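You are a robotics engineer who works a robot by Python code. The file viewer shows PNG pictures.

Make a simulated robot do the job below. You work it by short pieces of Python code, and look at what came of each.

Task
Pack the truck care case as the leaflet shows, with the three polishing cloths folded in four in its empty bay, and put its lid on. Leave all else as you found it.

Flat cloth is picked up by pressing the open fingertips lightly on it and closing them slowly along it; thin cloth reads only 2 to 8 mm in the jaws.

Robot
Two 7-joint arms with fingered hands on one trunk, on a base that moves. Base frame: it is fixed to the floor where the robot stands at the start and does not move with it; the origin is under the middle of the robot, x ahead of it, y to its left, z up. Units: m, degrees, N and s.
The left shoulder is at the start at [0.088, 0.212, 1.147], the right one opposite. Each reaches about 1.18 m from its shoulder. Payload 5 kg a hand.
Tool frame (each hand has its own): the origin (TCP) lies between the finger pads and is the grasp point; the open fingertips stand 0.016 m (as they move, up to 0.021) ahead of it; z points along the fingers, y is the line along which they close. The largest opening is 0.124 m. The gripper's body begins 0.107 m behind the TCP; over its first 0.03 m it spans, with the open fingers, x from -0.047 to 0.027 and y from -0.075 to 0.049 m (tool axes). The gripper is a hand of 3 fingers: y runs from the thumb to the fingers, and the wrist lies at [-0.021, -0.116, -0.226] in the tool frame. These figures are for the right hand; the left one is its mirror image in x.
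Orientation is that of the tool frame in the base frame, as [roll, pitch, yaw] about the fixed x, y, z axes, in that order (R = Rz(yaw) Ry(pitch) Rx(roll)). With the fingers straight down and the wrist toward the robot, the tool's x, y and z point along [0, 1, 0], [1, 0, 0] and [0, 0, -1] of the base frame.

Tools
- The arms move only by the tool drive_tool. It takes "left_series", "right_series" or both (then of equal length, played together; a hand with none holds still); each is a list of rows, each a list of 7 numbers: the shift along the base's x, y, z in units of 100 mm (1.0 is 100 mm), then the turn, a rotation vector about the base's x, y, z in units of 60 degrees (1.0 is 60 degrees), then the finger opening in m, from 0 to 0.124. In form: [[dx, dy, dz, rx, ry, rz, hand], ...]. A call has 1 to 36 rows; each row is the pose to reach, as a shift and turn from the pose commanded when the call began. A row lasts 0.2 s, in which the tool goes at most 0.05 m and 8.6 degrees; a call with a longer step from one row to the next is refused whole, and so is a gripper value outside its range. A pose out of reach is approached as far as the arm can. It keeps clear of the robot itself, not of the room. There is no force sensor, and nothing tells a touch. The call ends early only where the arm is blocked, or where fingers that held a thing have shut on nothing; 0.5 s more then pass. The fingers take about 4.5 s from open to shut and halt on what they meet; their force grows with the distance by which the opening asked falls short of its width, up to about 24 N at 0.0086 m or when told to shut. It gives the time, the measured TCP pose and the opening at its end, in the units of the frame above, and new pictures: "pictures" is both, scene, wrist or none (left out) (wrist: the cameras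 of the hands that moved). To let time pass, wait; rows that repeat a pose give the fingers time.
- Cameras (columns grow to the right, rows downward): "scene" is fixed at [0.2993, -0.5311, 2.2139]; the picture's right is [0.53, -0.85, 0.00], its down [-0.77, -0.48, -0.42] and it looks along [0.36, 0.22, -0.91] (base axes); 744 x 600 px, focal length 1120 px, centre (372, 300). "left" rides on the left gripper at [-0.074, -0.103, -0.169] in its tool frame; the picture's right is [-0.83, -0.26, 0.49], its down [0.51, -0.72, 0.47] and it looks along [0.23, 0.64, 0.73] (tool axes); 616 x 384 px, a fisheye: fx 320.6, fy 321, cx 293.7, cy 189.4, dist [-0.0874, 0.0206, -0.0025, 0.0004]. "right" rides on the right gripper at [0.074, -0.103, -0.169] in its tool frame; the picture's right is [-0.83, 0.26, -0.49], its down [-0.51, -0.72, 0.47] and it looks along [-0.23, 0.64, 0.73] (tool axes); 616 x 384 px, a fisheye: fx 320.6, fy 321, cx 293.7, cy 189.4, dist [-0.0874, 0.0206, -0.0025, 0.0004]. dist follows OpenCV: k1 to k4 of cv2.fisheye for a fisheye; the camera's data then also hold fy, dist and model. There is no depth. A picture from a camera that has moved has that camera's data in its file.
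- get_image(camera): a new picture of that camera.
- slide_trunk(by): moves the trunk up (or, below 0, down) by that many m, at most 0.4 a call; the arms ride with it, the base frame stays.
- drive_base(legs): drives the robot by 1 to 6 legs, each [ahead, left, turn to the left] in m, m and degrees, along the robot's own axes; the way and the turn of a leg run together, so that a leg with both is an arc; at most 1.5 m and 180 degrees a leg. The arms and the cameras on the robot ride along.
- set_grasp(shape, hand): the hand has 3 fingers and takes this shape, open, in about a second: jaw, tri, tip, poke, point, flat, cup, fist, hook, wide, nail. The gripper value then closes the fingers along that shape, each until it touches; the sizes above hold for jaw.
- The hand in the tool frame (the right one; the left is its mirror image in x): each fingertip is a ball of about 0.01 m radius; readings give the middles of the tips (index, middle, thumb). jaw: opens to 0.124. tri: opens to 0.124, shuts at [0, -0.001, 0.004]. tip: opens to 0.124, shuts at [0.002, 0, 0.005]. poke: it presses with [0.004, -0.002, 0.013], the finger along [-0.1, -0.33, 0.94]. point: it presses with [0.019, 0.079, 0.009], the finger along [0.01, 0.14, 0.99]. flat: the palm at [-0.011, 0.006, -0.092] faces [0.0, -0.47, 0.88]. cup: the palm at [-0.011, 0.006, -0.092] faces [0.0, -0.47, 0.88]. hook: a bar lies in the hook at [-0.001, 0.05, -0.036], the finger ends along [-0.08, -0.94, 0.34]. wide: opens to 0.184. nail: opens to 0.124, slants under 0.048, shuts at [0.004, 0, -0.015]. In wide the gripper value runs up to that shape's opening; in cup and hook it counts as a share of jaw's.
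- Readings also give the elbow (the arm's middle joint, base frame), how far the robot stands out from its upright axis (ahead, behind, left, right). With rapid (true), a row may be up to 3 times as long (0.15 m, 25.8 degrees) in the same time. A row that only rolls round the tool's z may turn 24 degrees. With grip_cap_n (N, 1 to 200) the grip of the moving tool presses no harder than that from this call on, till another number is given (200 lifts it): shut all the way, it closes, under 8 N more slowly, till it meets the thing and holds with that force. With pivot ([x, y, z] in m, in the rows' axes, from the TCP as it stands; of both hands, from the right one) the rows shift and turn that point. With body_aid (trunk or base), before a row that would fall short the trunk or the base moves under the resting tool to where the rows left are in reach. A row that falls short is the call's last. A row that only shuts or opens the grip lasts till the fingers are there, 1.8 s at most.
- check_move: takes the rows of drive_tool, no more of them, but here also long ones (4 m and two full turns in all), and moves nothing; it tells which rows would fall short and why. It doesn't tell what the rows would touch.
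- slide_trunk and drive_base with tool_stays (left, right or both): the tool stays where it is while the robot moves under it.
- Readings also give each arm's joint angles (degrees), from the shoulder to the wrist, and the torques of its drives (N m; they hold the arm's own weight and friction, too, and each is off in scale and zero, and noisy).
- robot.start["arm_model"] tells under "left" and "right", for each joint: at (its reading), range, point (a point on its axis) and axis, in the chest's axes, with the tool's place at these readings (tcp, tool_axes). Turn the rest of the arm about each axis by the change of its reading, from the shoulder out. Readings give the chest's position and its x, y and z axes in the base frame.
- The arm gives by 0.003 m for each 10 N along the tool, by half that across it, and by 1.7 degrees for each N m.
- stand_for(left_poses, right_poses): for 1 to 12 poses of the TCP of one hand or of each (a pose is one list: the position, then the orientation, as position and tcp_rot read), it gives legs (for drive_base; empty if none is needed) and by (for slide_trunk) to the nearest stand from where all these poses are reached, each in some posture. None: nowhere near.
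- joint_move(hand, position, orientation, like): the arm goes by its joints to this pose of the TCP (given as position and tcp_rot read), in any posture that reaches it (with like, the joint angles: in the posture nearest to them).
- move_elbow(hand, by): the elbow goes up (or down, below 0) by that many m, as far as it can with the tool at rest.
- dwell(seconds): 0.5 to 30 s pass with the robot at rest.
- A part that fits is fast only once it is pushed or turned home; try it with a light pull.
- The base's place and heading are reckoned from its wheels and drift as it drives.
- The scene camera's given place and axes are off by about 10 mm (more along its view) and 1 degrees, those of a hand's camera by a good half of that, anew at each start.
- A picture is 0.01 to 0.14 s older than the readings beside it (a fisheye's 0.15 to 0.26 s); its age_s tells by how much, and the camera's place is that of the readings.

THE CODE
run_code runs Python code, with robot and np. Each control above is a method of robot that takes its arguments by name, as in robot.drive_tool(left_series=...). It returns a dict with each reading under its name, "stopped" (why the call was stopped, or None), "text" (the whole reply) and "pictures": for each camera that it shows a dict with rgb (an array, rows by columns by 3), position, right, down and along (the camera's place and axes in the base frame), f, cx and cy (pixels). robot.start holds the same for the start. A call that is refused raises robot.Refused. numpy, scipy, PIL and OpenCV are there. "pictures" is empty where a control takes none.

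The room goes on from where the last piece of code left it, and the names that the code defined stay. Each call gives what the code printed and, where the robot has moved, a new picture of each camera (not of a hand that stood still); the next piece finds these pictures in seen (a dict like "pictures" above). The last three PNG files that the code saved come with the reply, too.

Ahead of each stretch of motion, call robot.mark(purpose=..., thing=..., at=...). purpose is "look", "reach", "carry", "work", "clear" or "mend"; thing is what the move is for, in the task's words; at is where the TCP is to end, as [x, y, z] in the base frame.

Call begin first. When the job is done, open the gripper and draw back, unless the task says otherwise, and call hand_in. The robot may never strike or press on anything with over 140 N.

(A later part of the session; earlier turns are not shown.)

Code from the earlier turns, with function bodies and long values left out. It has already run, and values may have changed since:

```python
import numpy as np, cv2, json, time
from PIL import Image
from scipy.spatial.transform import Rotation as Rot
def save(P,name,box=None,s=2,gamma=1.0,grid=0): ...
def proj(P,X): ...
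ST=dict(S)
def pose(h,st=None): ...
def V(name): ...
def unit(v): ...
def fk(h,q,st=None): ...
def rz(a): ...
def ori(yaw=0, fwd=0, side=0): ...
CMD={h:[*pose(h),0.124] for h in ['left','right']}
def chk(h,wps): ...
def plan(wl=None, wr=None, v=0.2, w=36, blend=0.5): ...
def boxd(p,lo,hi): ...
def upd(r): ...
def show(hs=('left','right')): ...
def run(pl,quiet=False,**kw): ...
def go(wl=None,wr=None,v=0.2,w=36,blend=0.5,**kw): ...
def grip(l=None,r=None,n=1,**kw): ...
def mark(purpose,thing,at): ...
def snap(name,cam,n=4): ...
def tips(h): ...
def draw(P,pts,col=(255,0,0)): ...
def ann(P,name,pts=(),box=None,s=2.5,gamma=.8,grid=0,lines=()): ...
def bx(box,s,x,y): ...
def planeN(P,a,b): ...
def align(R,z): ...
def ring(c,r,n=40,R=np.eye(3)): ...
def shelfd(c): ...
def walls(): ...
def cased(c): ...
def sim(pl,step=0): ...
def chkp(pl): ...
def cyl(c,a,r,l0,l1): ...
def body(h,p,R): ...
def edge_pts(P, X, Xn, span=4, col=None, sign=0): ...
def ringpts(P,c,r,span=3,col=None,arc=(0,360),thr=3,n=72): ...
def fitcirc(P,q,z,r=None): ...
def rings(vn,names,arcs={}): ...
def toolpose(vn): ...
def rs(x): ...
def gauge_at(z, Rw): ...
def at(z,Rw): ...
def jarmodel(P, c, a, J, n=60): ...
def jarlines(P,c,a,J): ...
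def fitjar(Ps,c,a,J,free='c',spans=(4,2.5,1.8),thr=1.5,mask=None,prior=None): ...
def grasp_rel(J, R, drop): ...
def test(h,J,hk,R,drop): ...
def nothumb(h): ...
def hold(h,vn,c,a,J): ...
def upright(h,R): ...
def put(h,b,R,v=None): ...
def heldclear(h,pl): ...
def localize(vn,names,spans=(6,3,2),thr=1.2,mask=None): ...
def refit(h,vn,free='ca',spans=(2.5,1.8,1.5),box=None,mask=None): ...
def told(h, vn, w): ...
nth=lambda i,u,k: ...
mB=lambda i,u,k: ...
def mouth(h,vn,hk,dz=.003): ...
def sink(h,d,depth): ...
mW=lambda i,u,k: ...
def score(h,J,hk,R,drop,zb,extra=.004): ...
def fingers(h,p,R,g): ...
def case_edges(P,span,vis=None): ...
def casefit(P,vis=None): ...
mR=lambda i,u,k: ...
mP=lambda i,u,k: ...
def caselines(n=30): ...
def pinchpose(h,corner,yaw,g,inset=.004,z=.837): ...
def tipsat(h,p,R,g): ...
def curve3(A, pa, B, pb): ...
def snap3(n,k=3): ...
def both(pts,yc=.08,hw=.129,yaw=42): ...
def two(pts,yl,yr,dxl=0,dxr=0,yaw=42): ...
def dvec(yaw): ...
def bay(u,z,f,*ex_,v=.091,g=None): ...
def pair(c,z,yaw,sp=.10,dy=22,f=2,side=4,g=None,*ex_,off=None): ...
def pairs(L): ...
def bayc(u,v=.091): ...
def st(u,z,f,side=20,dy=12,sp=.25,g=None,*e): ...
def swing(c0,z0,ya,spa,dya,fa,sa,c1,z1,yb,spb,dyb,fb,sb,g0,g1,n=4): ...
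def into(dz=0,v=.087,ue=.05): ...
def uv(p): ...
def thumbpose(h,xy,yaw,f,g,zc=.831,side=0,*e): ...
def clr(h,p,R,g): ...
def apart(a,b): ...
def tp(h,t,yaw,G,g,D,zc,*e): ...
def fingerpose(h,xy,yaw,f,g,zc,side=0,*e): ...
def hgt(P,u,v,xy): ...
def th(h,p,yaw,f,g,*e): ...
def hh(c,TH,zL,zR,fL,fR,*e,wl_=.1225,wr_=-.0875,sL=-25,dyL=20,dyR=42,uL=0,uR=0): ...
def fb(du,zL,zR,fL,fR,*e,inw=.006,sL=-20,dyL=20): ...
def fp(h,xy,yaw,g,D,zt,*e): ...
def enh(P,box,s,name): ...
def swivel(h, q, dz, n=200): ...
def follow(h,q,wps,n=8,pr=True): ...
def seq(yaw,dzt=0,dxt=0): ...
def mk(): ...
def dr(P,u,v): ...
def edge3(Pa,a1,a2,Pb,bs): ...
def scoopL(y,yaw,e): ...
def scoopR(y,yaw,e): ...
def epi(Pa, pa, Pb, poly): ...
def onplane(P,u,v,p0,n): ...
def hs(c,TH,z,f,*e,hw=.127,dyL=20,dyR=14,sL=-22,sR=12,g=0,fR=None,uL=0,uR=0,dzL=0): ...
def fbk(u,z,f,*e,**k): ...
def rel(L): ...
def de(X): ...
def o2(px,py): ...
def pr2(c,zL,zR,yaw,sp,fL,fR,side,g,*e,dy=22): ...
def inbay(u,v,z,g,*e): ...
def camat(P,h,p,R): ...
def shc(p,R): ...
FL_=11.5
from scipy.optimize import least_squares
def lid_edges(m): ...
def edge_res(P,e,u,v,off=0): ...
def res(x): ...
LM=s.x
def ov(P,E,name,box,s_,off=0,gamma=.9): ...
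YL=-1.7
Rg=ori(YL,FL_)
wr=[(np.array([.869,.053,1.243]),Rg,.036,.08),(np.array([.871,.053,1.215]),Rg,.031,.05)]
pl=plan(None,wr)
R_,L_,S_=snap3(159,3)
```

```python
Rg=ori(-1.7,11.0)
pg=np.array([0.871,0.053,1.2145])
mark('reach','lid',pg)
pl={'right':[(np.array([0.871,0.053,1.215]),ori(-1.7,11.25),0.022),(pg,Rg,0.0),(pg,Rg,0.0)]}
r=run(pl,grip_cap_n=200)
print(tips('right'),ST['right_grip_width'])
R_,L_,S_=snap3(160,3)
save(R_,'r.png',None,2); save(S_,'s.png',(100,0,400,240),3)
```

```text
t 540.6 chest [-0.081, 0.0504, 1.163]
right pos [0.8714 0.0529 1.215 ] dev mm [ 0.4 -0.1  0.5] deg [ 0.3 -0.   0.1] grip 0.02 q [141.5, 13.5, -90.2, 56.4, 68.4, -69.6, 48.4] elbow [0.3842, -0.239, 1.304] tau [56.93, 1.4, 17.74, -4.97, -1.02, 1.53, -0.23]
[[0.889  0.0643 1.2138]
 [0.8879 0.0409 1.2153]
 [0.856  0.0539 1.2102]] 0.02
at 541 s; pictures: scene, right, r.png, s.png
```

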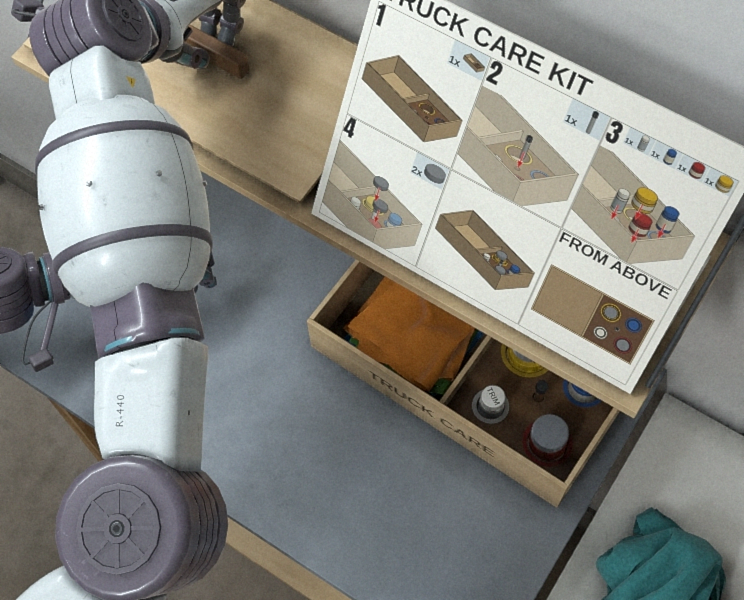

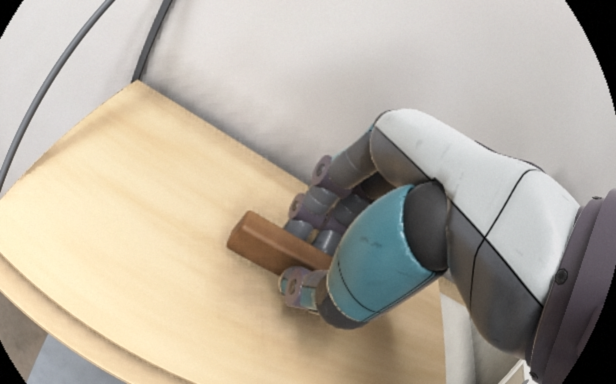

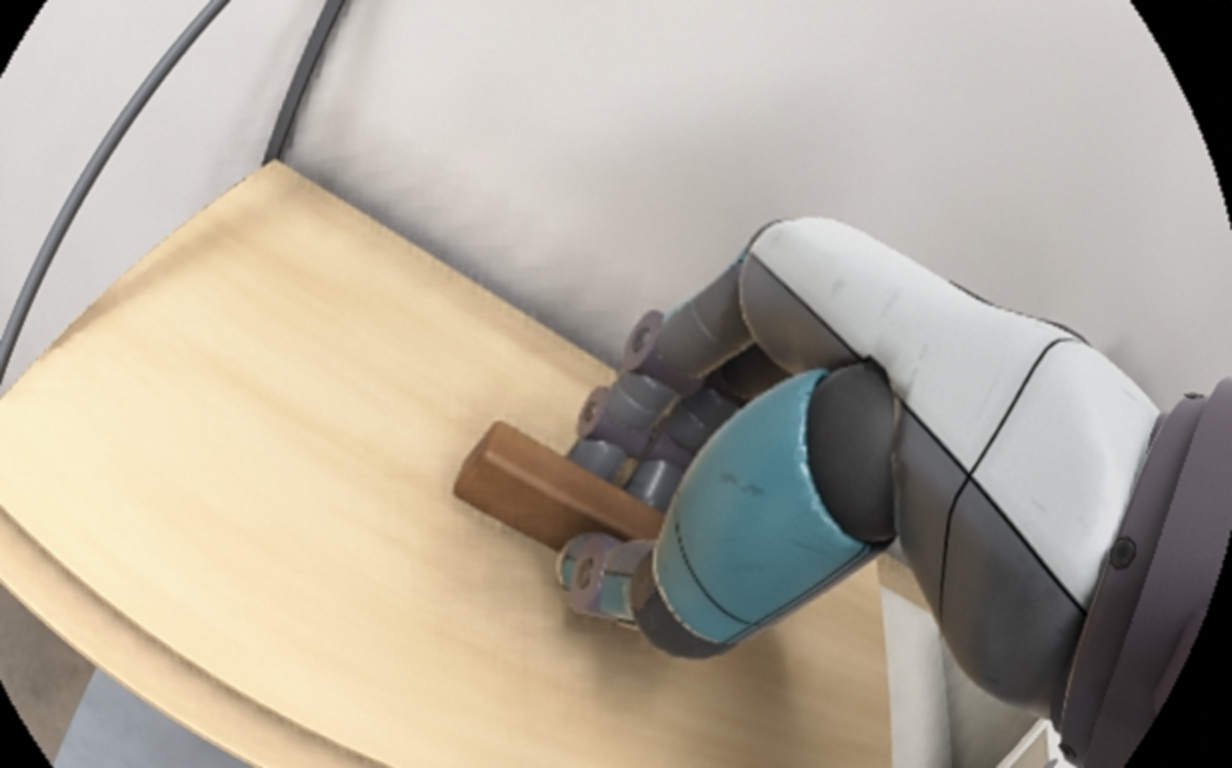

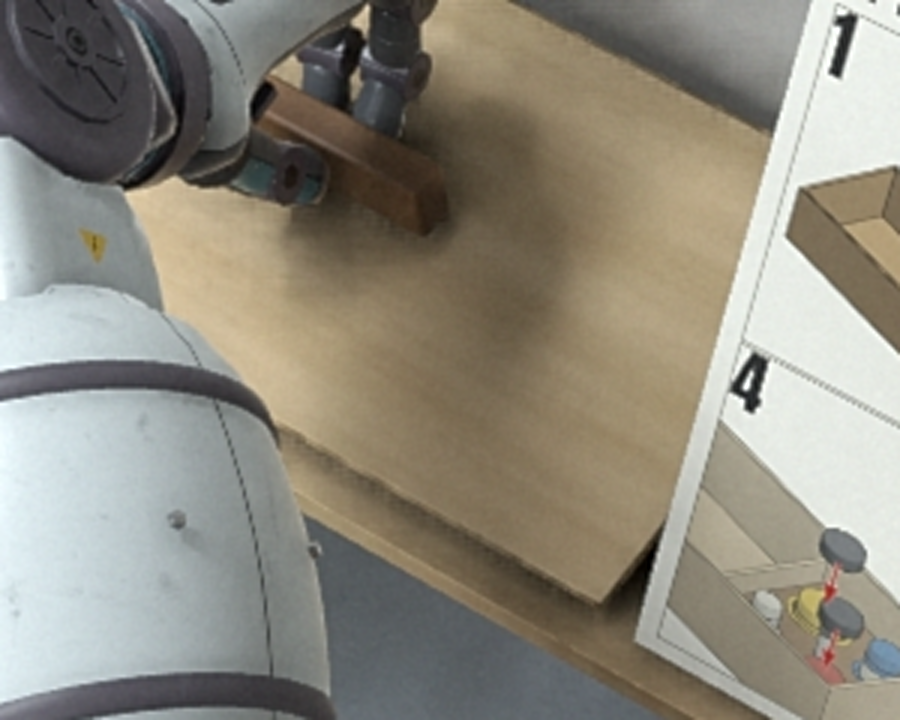

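```python
E0=lid_edges(LM)
offR=LM[9:12]
ov(V('r159'),E0,'a.png',(0,40,480,384),2.6,off=offR)
ov(V('r160'),E0,'b.png',(0,40,480,384),2.6,off=offR)
ov(V('s160'),E0,'c.png',(100,0,400,240),3.5)
```

```text
at 541 s; pictures: a.png, b.png, c.png
```

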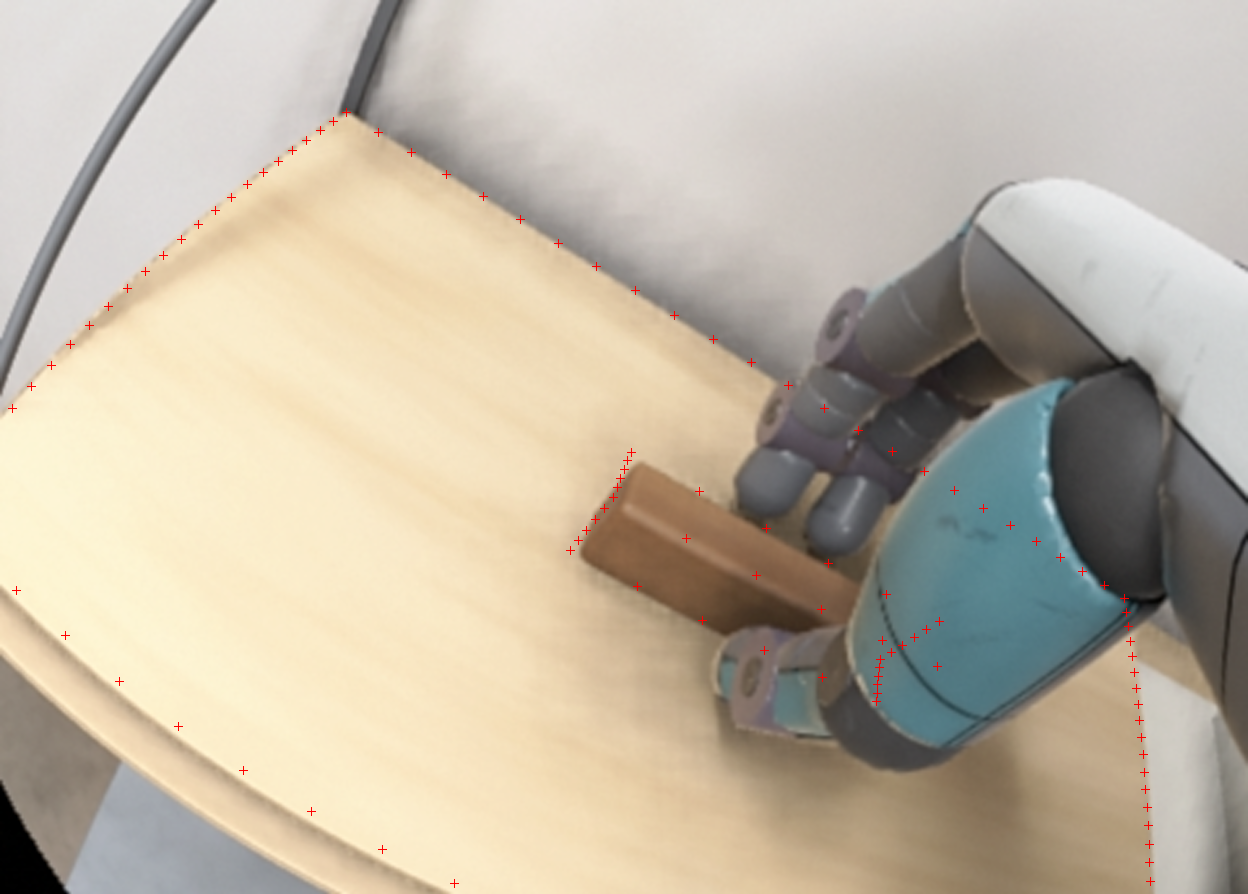

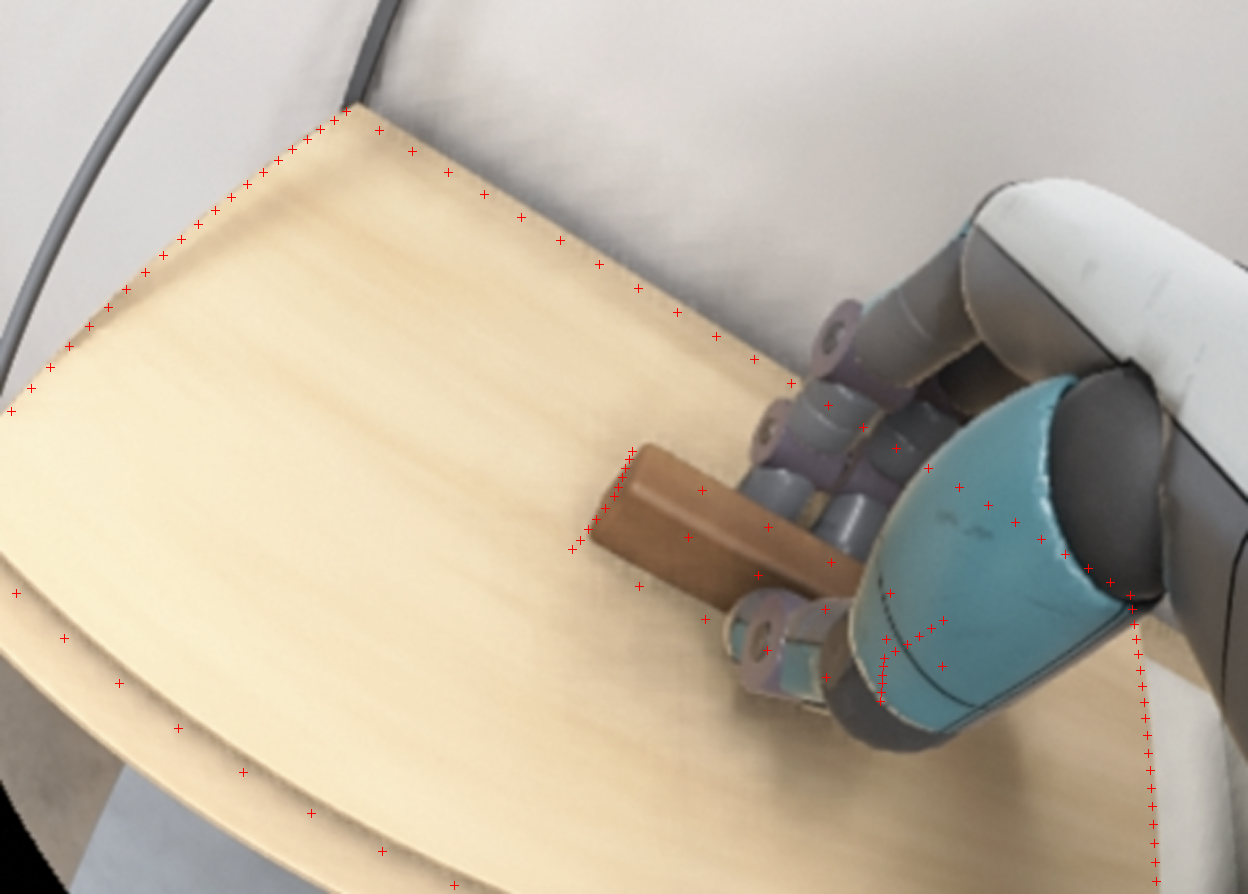

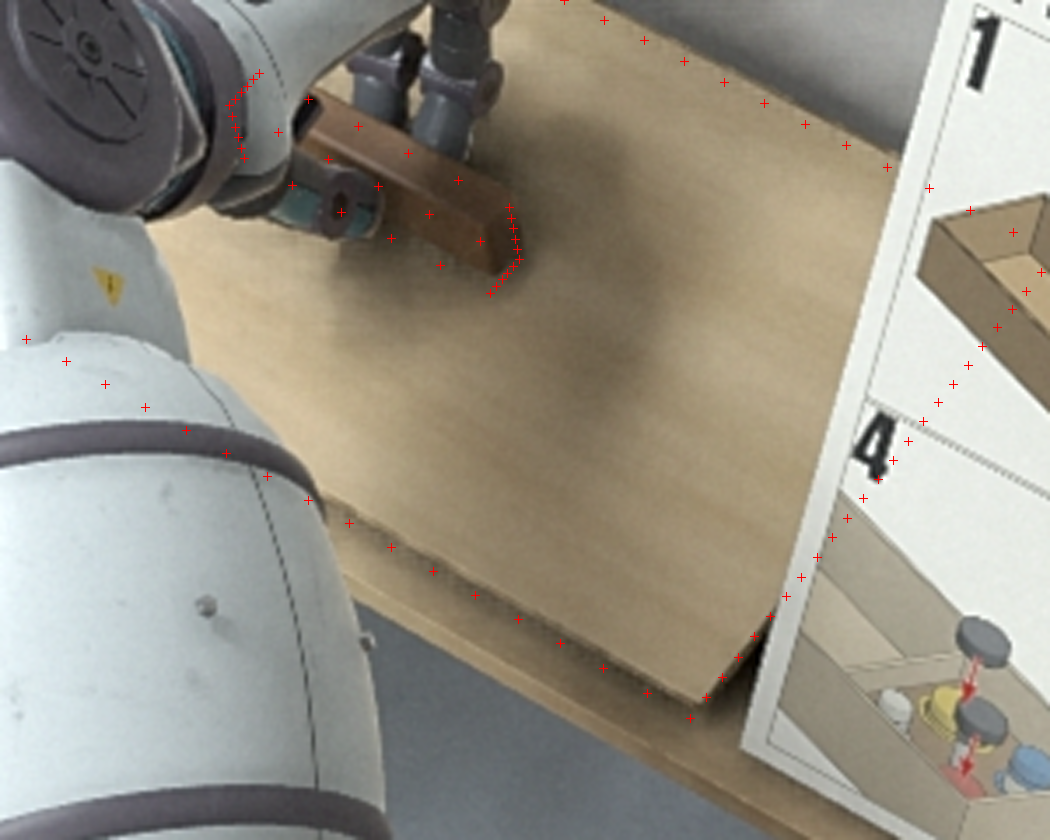

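```python
p1=pg+np.array([-0.012,0.0002,0.016])
mark('carry','lid',[0.836,-0.333,0.93])
pl=plan(None,[(pg+[0,0,0.008],Rg,0,0.03),(p1,Rg,0,0.04)],blend=0.3)
sim(pl)
r=run(pl)
print(tips('right'),ST['right_grip_width'])
R_,L_,S_=snap3(161,3)
save(R_,'r.png',None,2); save(S_,'s.png',(100,0,400,240),3)
```

```text
right 5 rows; clear shelf 0.017 case 0.408 fingers-case 0.344 table 0.428; ik err 0.0000; max dq 1 [143.  14. -90.  58.  69. -71.  49.]
 hands apart: min 0.251 at row 0, end 0.256
t 542.6 chest [-0.08, 0.0505, 1.163]
right pos [0.8595 0.0534 1.2309] dev mm [0.5 0.2 0.4] deg [ 0.3 -0.   0.1] grip 0.0179 q [142.5, 14.2, -89.4, 58.4, 68.5, -71.3, 49.1] elbow [0.38, -0.2449, 1.312] tau [61.2, 1.92, 21.16, -5.01, -1.38, 1.99, -0.18]
[[0.8773 0.0646 1.2303]
 [0.8764 0.0411 1.2294]
 [0.8441 0.0544 1.2261]] 0.0179
at 543 s; pictures: scene, right, r.png, s.png
```

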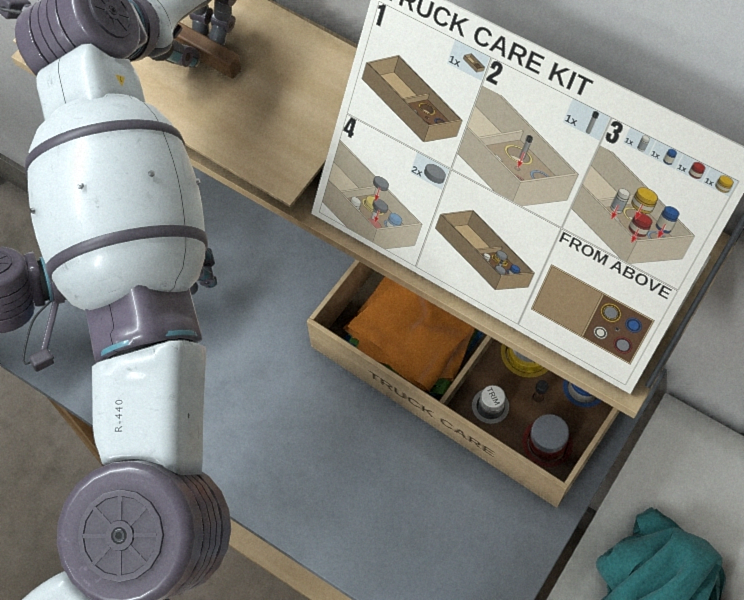

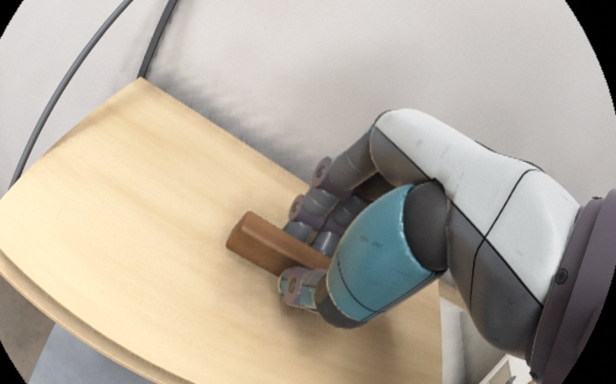

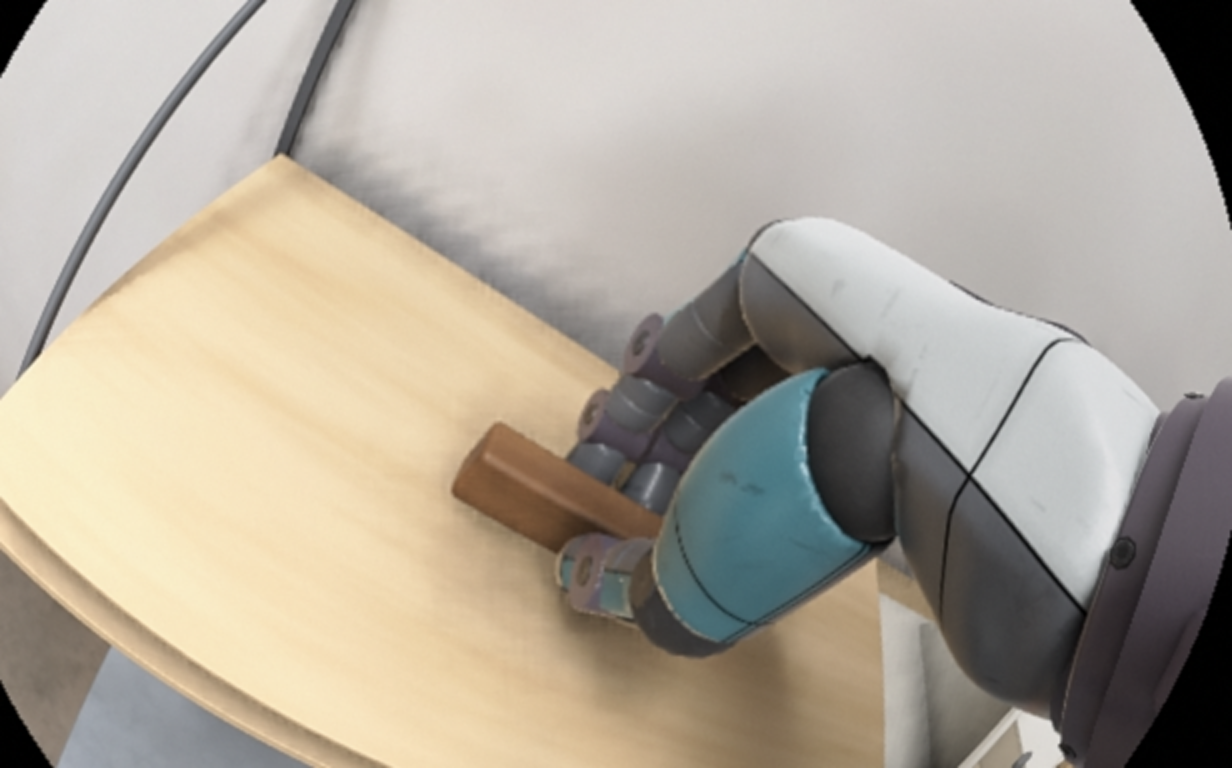

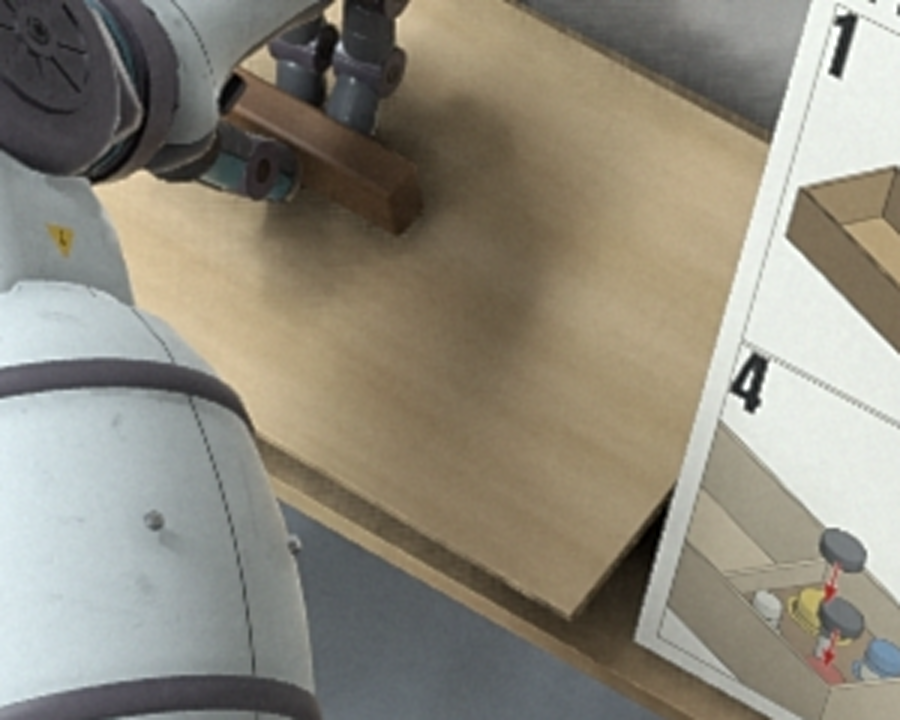

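```python
from scipy.ndimage import map_coordinates, gaussian_filter
def lidpts(dims=(0.390,0.2015)):
    Ln,Wd=dims; a,b=Wd/2,Ln/2; out=[]
    for nm,A,B,n in (('B',(a,-b,0),(a,b,0),60),('L',(-a,b,0),(a,b,0),40),('R',(-a,-b,0),(a,-b,0),40),('F',(-a,-b,0),(-a,b,0),60)):
        A,B=np.array(A),np.array(B)
        for t in np.linspace(.03,.97,n): out.append((nm,A+(B-A)*t,unit(B-A)))
    return out
def xf(x,X,R0_,c0): return c0+x[:3]+X@(Rot.from_rotvec(x[3:6]).as_matrix()@R0_).T
def find_edges(P,X,T,sp,chan):
    q=proj(P,X); t=proj(P,X+T*.002)-q; t/=np.linalg.norm(t,axis=1)[:,None]; n=np.c_[-t[:,1],t[:,0]]
    s=np.arange(-sp,sp+.01,.25); out=[];st=[]
    for qi,ni,ti in zip(q,n,t):
        pr=0
        for k in (-1.5,-.75,0,.75,1.5):
            w=qi+s[:,None]*ni+k*ti; pr=pr+map_coordinates(chan,[w[:,1],w[:,0]],order=1,mode='nearest')/5
        g=np.abs(np.gradient(gaussian_filter(pr,2),.25)); i=int(np.argmax(g[2:-2]))+2
        dd=(g[i-1]-g[i+1])/(2*(g[i-1]-2*g[i]+g[i+1])+1e-9); dd=np.clip(dd,-1,1)
        out.append(qi+(s[i]+.25*dd)*ni); st.append(g[i])
    return np.array(out),n,np.array(st)
def rb(P): im=P['rgb'].astype(float); return gaussian_filter(im[...,0]-im[...,2],.6)
def lum(P): return gaussian_filter(P['rgb'].astype(float).mean(2),.5)
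handmask=np.zeros((384,616),np.uint8)
cv2.fillPoly(handmask,[np.array([[272,290],[275,225],[305,150],[360,105],[420,100],[616,170],[616,384],[520,384],[500,340],[440,290],[370,335],[320,335]])],1)
def lidfit_r(name,R0_,c0,off,sps=(9,5,3),useF=True,show=None):
    P=V(name); P=dict(P); P['position']=np.array(P['position'])+off
    LP=lidpts(); nm=np.array([a for a,_,_ in LP]); X0=np.array([a for _,a,_ in LP]); T0=np.array([a for _,_,a in LP]); x=np.zeros(6)
    for sp in sps:
        X=xf(x,X0,R0_,c0); T=T0@R0_.T; q=proj(P,X)
        ok=(q[:,0]>6)&(q[:,0]<610)&(q[:,1]>6)&(q[:,1]<378)&(np.hypot(q[:,0]-294,q[:,1]-189)<310)
        ok[ok]&=handmask[q[ok,1].astype(int),q[ok,0].astype(int)]==0
        if not useF: ok&=nm!='F'
        e1,n,s1=find_edges(P,X[ok],T[ok],sp,rb(P)); e2,_,s2=find_edges(P,X[ok],T[ok],sp,lum(P))
        e=np.where((nm[ok]=='F')[:,None],e2,e1)
        so=least_squares(lambda x:((proj(P,xf(x,X0[ok],R0_,c0))-e)*n).sum(1),x,loss='cauchy',f_scale=.5,x_scale=[.001]*3+[.01]*3); x=so.x
    R=Rot.from_rotvec(x[3:]).as_matrix()@R0_; c=c0+x[:3]
    print(name,'c',c.round(4),'rpy',Rot.from_matrix(R).as_euler('xyz',degrees=True).round(2),'res',{k:(int((nm[ok]==k).sum()),round(float(np.median(np.abs(so.fun[nm[ok]==k]))),2)) for k in 'BLRF' if (nm[ok]==k).any()})
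    if show:
        save(P,show,None,2.2,.9); im=np.array(Image.open(show))
        for u in e: cv2.circle(im,tuple(int(v) for v in (u+.5)*2.2),1,(0,0,255),-1)
        for u in proj(P,xf(x,X0,R0_,c0)): cv2.circle(im,tuple(int(v) for v in (u+.5)*2.2),1,(255,0,0),-1)
        Image.fromarray(im).save(show)
    return R,c
c159=np.array([.8690,.0612,1.194])
Ra,ca=lidfit_r('r159',rz(-1.7),c159,offR,show='a.png')
Rb,cb=lidfit_r('r160',rz(-1.7),c159+[.006,0,0],offR,show='b.png')
Rc,cc=lidfit_r('r161',rz(-1.7),c159+[.006-.012,0,.016],offR,show='c.png')
```

```text
r159 c [0.8642 0.0596 1.1954] rpy [ 0.79 -0.15 -1.83] res {'B': (28, 0.27), 'L': (33, 0.1), 'R': (22, 0.06), 'F': (17, 0.06)}
r160 c [0.8702 0.0595 1.1957] rpy [ 0.71 -0.37 -2.02] res {'B': (27, 0.22), 'L': (34, 0.04), 'R': (23, 0.1), 'F': (20, 0.09)}
r161 c [0.8581 0.0592 1.2102] rpy [ 1.48 -1.65 -2.76] res {'B': (27, 0.38), 'L': (35, 0.12), 'R': (23, 0.04), 'F': (20, 0.05)}
at 543 s; pictures: a.png, b.png, c.png
```

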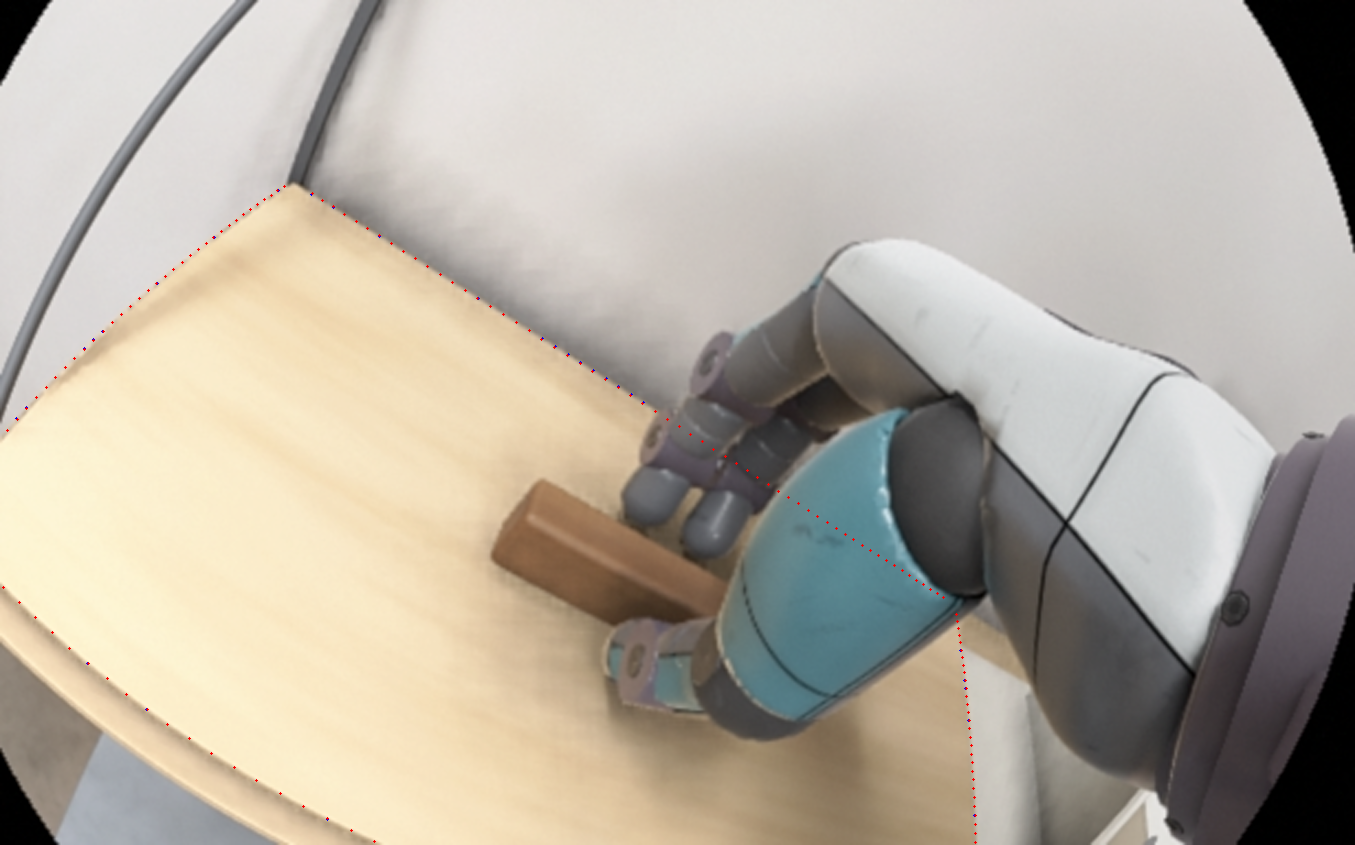

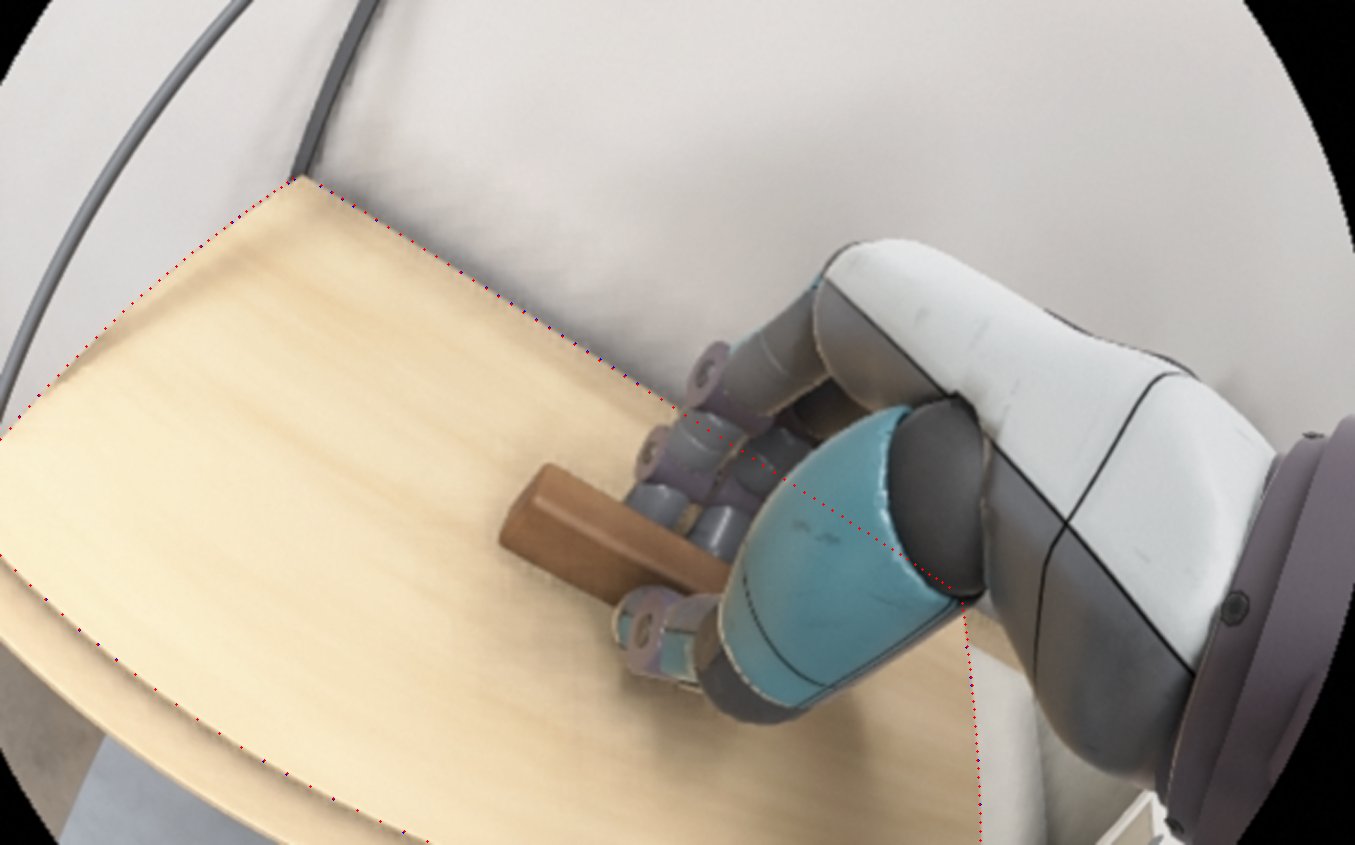

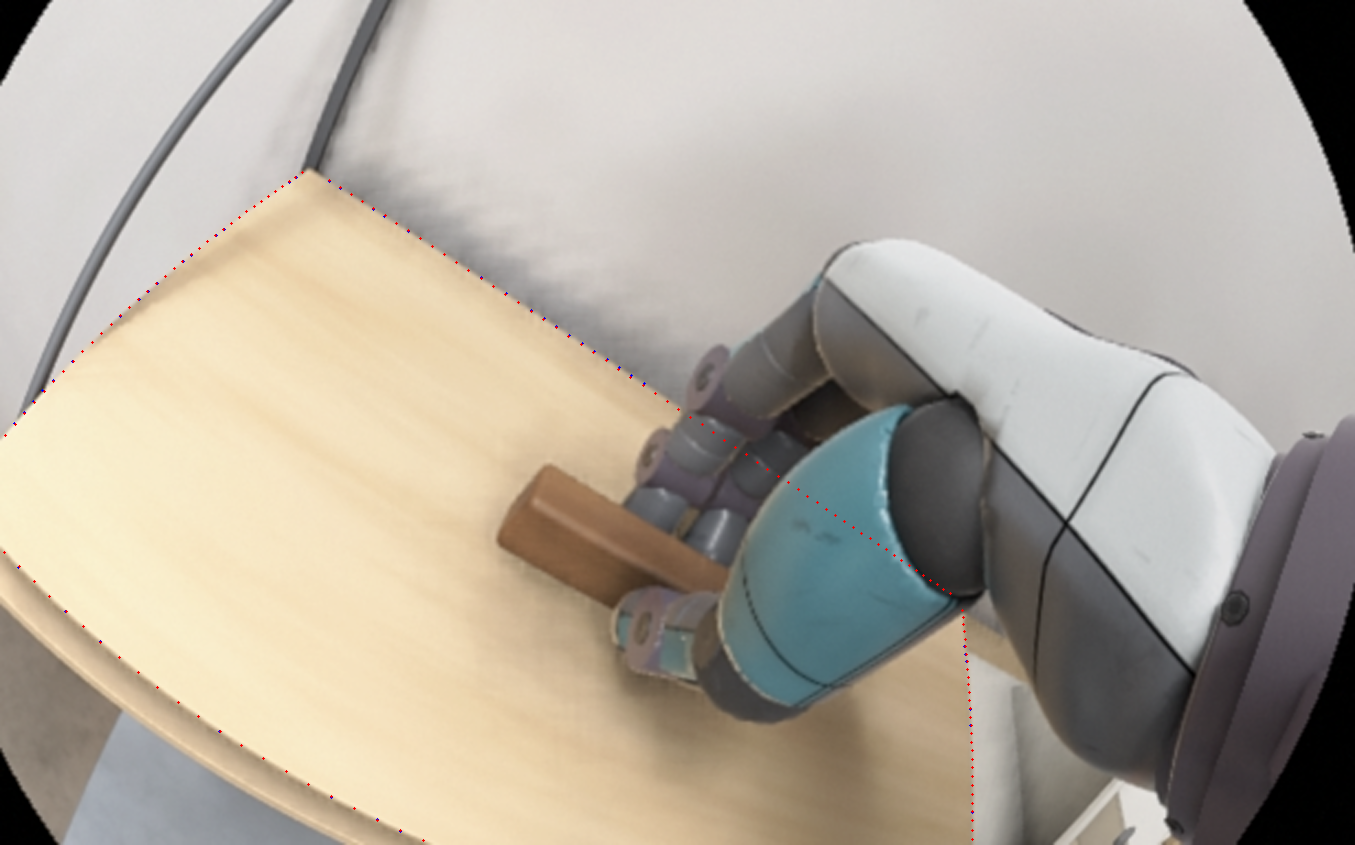

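```python
for f in (9,9.5,10,11):
    print(f,[round(shc(np.array([.836,-.333,z]),ori(-1.7,f)),4) for z in (.92,.93,.94,.95,.96)])
Rl=Rg
R2=Rot.from_euler('x',-0.6,degrees=True).as_matrix()@ori(-1.7,10.5)
pA=p1+np.array([-.245,.0073,.004])
wr=[(p1+[-.10,.003,.004],Rl,0,0.10),(pA,Rl,0,0.12),(np.array([.595,-.06,1.215]),Rl,0,0.16),(np.array([.595,-.25,1.10]),R2,0,0.18),(np.array([.60,-.322,.975]),R2,0,0.15),(np.array([.64,-.324,.958]),R2,0,0.10),(np.array([.70,-.3268,.955]),R2,0,0.08)]
pl=plan(None,wr,blend=0.5); sim(pl,4); chkp(pl)
# lid clearance to shelf, left hand
pL,RL=pose('left'); cL,rL=body('left',pL,RL); ptsL=fk('left',ST['left_joint angles'])[2]; uL=unit(ptsL[3]-ptsL[5])
cL=np.r_[cL,ptsL[5]+np.array([.08,.15,.2,.26,.36,.45])[:,None]*uL]; rL=np.r_[rL,[.045,.068,.076,.068,.045,.07]]
G=np.array([[a,b,-.026] for a in np.linspace(-.1,.1,9) for b in np.linspace(-.195,.195,17)])
for i,(p,R,g) in enumerate(pl['right']):
    X=p+[0,.007,0]+G@rz(-2.6).T
    if i%2==0: print(i,p.round(3),'shelf %.3f'%shelfd(X).min(),'left %.3f'%(np.linalg.norm(X[:,None]-cL[None],axis=2)-rL).min(),'case %.3f'%cased(X).min())
```

```text
9 [np.float64(0.0155), np.float64(0.0107), np.float64(0.0072), np.float64(0.005), np.float64(0.0045)]
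9.5 [np.float64(0.0177), np.float64(0.0129), np.float64(0.0092), np.float64(0.007), np.float64(0.0061)]
10 [np.float64(0.0199), np.float64(0.015), np.float64(0.0113), np.float64(0.0089), np.float64(0.0077)]
11 [np.float64(0.0243), np.float64(0.0194), np.float64(0.0155), np.float64(0.0129), np.float64(0.011)]
right 0 [0.855 0.053 1.231] [143.  15. -90.  60.  68. -72.  50.] elbow [ 0.38 -0.25  1.31] wrist [0.698 0.037 1.43 ] shelf 0.031 case 0.421 fing 0.357
right 4 [0.786 0.055 1.233] [145.  21. -90.  75.  68. -76.  58.] elbow [ 0.36 -0.3   1.32] wrist [0.628 0.039 1.433] shelf 0.034 case 0.424 fing 0.359
right 8 [0.697 0.058 1.234] [147.  26. -89.  91.  68. -82.  67.] elbow [ 0.34 -0.34  1.34] wrist [0.54  0.041 1.434] shelf 0.060 case 0.427 fing 0.362
right 12 [0.614 0.042 1.232] [149.  32. -88. 105.  70. -87.  74.] elbow [ 0.32 -0.39  1.34] wrist [0.457 0.026 1.431] shelf 0.130 case 0.434 fing 0.369
right 16 [ 0.596 -0.076  1.204] [148.  46. -88. 113.  69. -84.  69.] elbow [ 0.26 -0.48  1.3 ] wrist [ 0.438 -0.092  1.403] shelf 0.134 case 0.385 fing 0.319
right 20 [ 0.595 -0.196  1.132] [143.  61. -91. 118.  65. -76.  61.] elbow [ 0.18 -0.56  1.24] wrist [ 0.439 -0.212  1.333] shelf 0.113 case 0.315 fing 0.252
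right 24 [ 0.597 -0.283  1.043] [137.  71. -94. 119.  60. -66.  56.] elbow [ 0.12 -0.6   1.2 ] wrist [ 0.442 -0.297  1.244] shelf 0.115 case 0.233 fing 0.177
right 28 [ 0.624 -0.323  0.965] [131.  72. -98. 114.  55. -57.  55.] elbow [ 0.12 -0.61  1.17] wrist [ 0.468 -0.338  1.166] shelf 0.133 case 0.152 fing 0.106
right 32 [ 0.687 -0.326  0.956] [130.  66. -98. 104.  56. -54.  52.] elbow [ 0.16 -0.58  1.17] wrist [ 0.532 -0.341  1.156] shelf 0.103 case 0.114 fing 0.051
right 34 [ 0.7   -0.327  0.955] [129.  65. -98. 102.  57. -53.  52.] elbow [ 0.17 -0.58  1.17] wrist [ 0.544 -0.341  1.156] shelf 0.098 case 0.111 fing 0.043
right 35 rows; clear shelf 0.031 case 0.111 fingers-case 0.043 table 0.191; ik err 0.0002; max dq 4 [129.  65. -98. 102.  57. -53.  52.]
 hands apart: min 0.219 at row 11, end 0.312
every row is in reach
right 
0 [0.855 0.053 1.231] shelf 0.022 left 0.213 case 0.300
2 [0.825 0.054 1.232] shelf 0.023 left 0.209 case 0.301
4 [0.786 0.055 1.233] shelf 0.024 left 0.199 case 0.302
6 [0.744 0.057 1.234] shelf 0.025 left 0.181 case 0.303
8 [0.697 0.058 1.234] shelf 0.025 left 0.168 case 0.303
10 [0.65  0.059 1.234] shelf 0.026 left 0.163 case 0.304
12 [0.614 0.042 1.232] shelf 0.045 left 0.155 case 0.303
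14 [ 0.602 -0.015  1.222] shelf 0.051 left 0.152 case 0.295
16 [ 0.596 -0.076  1.204] shelf 0.055 left 0.147 case 0.278
18 [ 0.595 -0.136  1.169] shelf 0.057 left 0.146 case 0.243
20 [ 0.595 -0.196  1.132] shelf 0.077 left 0.124 case 0.207
22 [ 0.595 -0.25   1.093] shelf 0.109 left 0.126 case 0.167
24 [ 0.597 -0.283  1.043] shelf 0.153 left 0.131 case 0.119
26 [ 0.6   -0.311  0.994] shelf 0.200 left 0.151 case 0.072
28 [ 0.624 -0.323  0.965] shelf 0.225 left 0.164 case 0.036
30 [ 0.657 -0.325  0.957] shelf 0.232 left 0.165 case 0.026
32 [ 0.687 -0.326  0.956] shelf 0.233 left 0.166 case 0.025
34 [ 0.7   -0.327  0.955] shelf 0.234 left 0.166 case 0.024
at 543 s; pictures: scene
```

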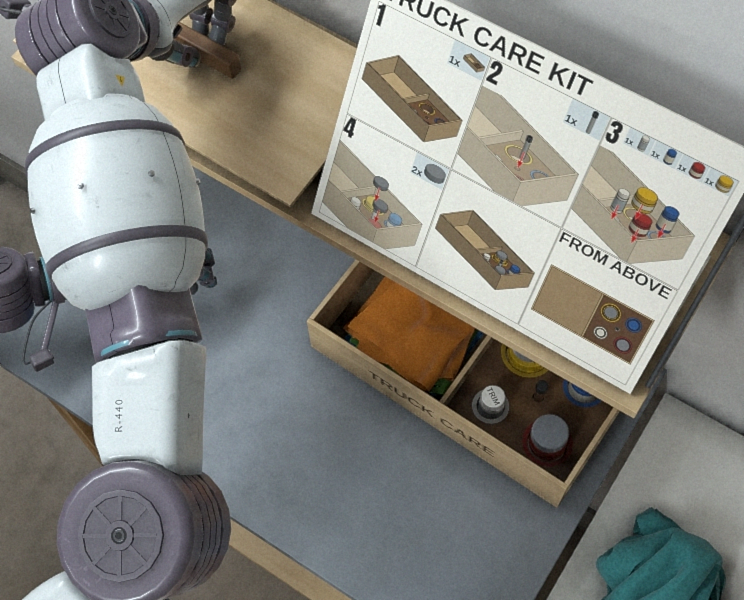

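```python
mark('carry','lid',[0.836,-0.333,0.93])
try: r=run(pl)
except Exception as e: print('ERR',e)
print(tips('right'),ST['right_grip_width'])
R_,L_,S_=snap3(162,3)
save(R_,'r.png',None,2); save(S_,'s.png',None,1.6); save(L_,'l.png',None,2)
```

```text
t 549.9 chest [-0.0801, 0.0502, 1.1626]
right pos [ 0.6994 -0.3269  0.9554] dev mm [-0.6 -0.1  0.4] deg [ 0.1  0.1 -0. ] grip 0.0176 q [129.4, 64.7, -97.8, 102.2, 56.7, -53.2, 51.5] elbow [0.17, -0.5791, 1.174] tau [42.18, -3.0, 29.01, -2.71, -1.31, 2.01, -0.15]
[[ 0.7172 -0.3157  0.9544]
 [ 0.7159 -0.3391  0.9544]
 [ 0.6839 -0.326   0.9507]] 0.0176
at 550 s; pictures: scene, right, r.png, s.png, l.png
```

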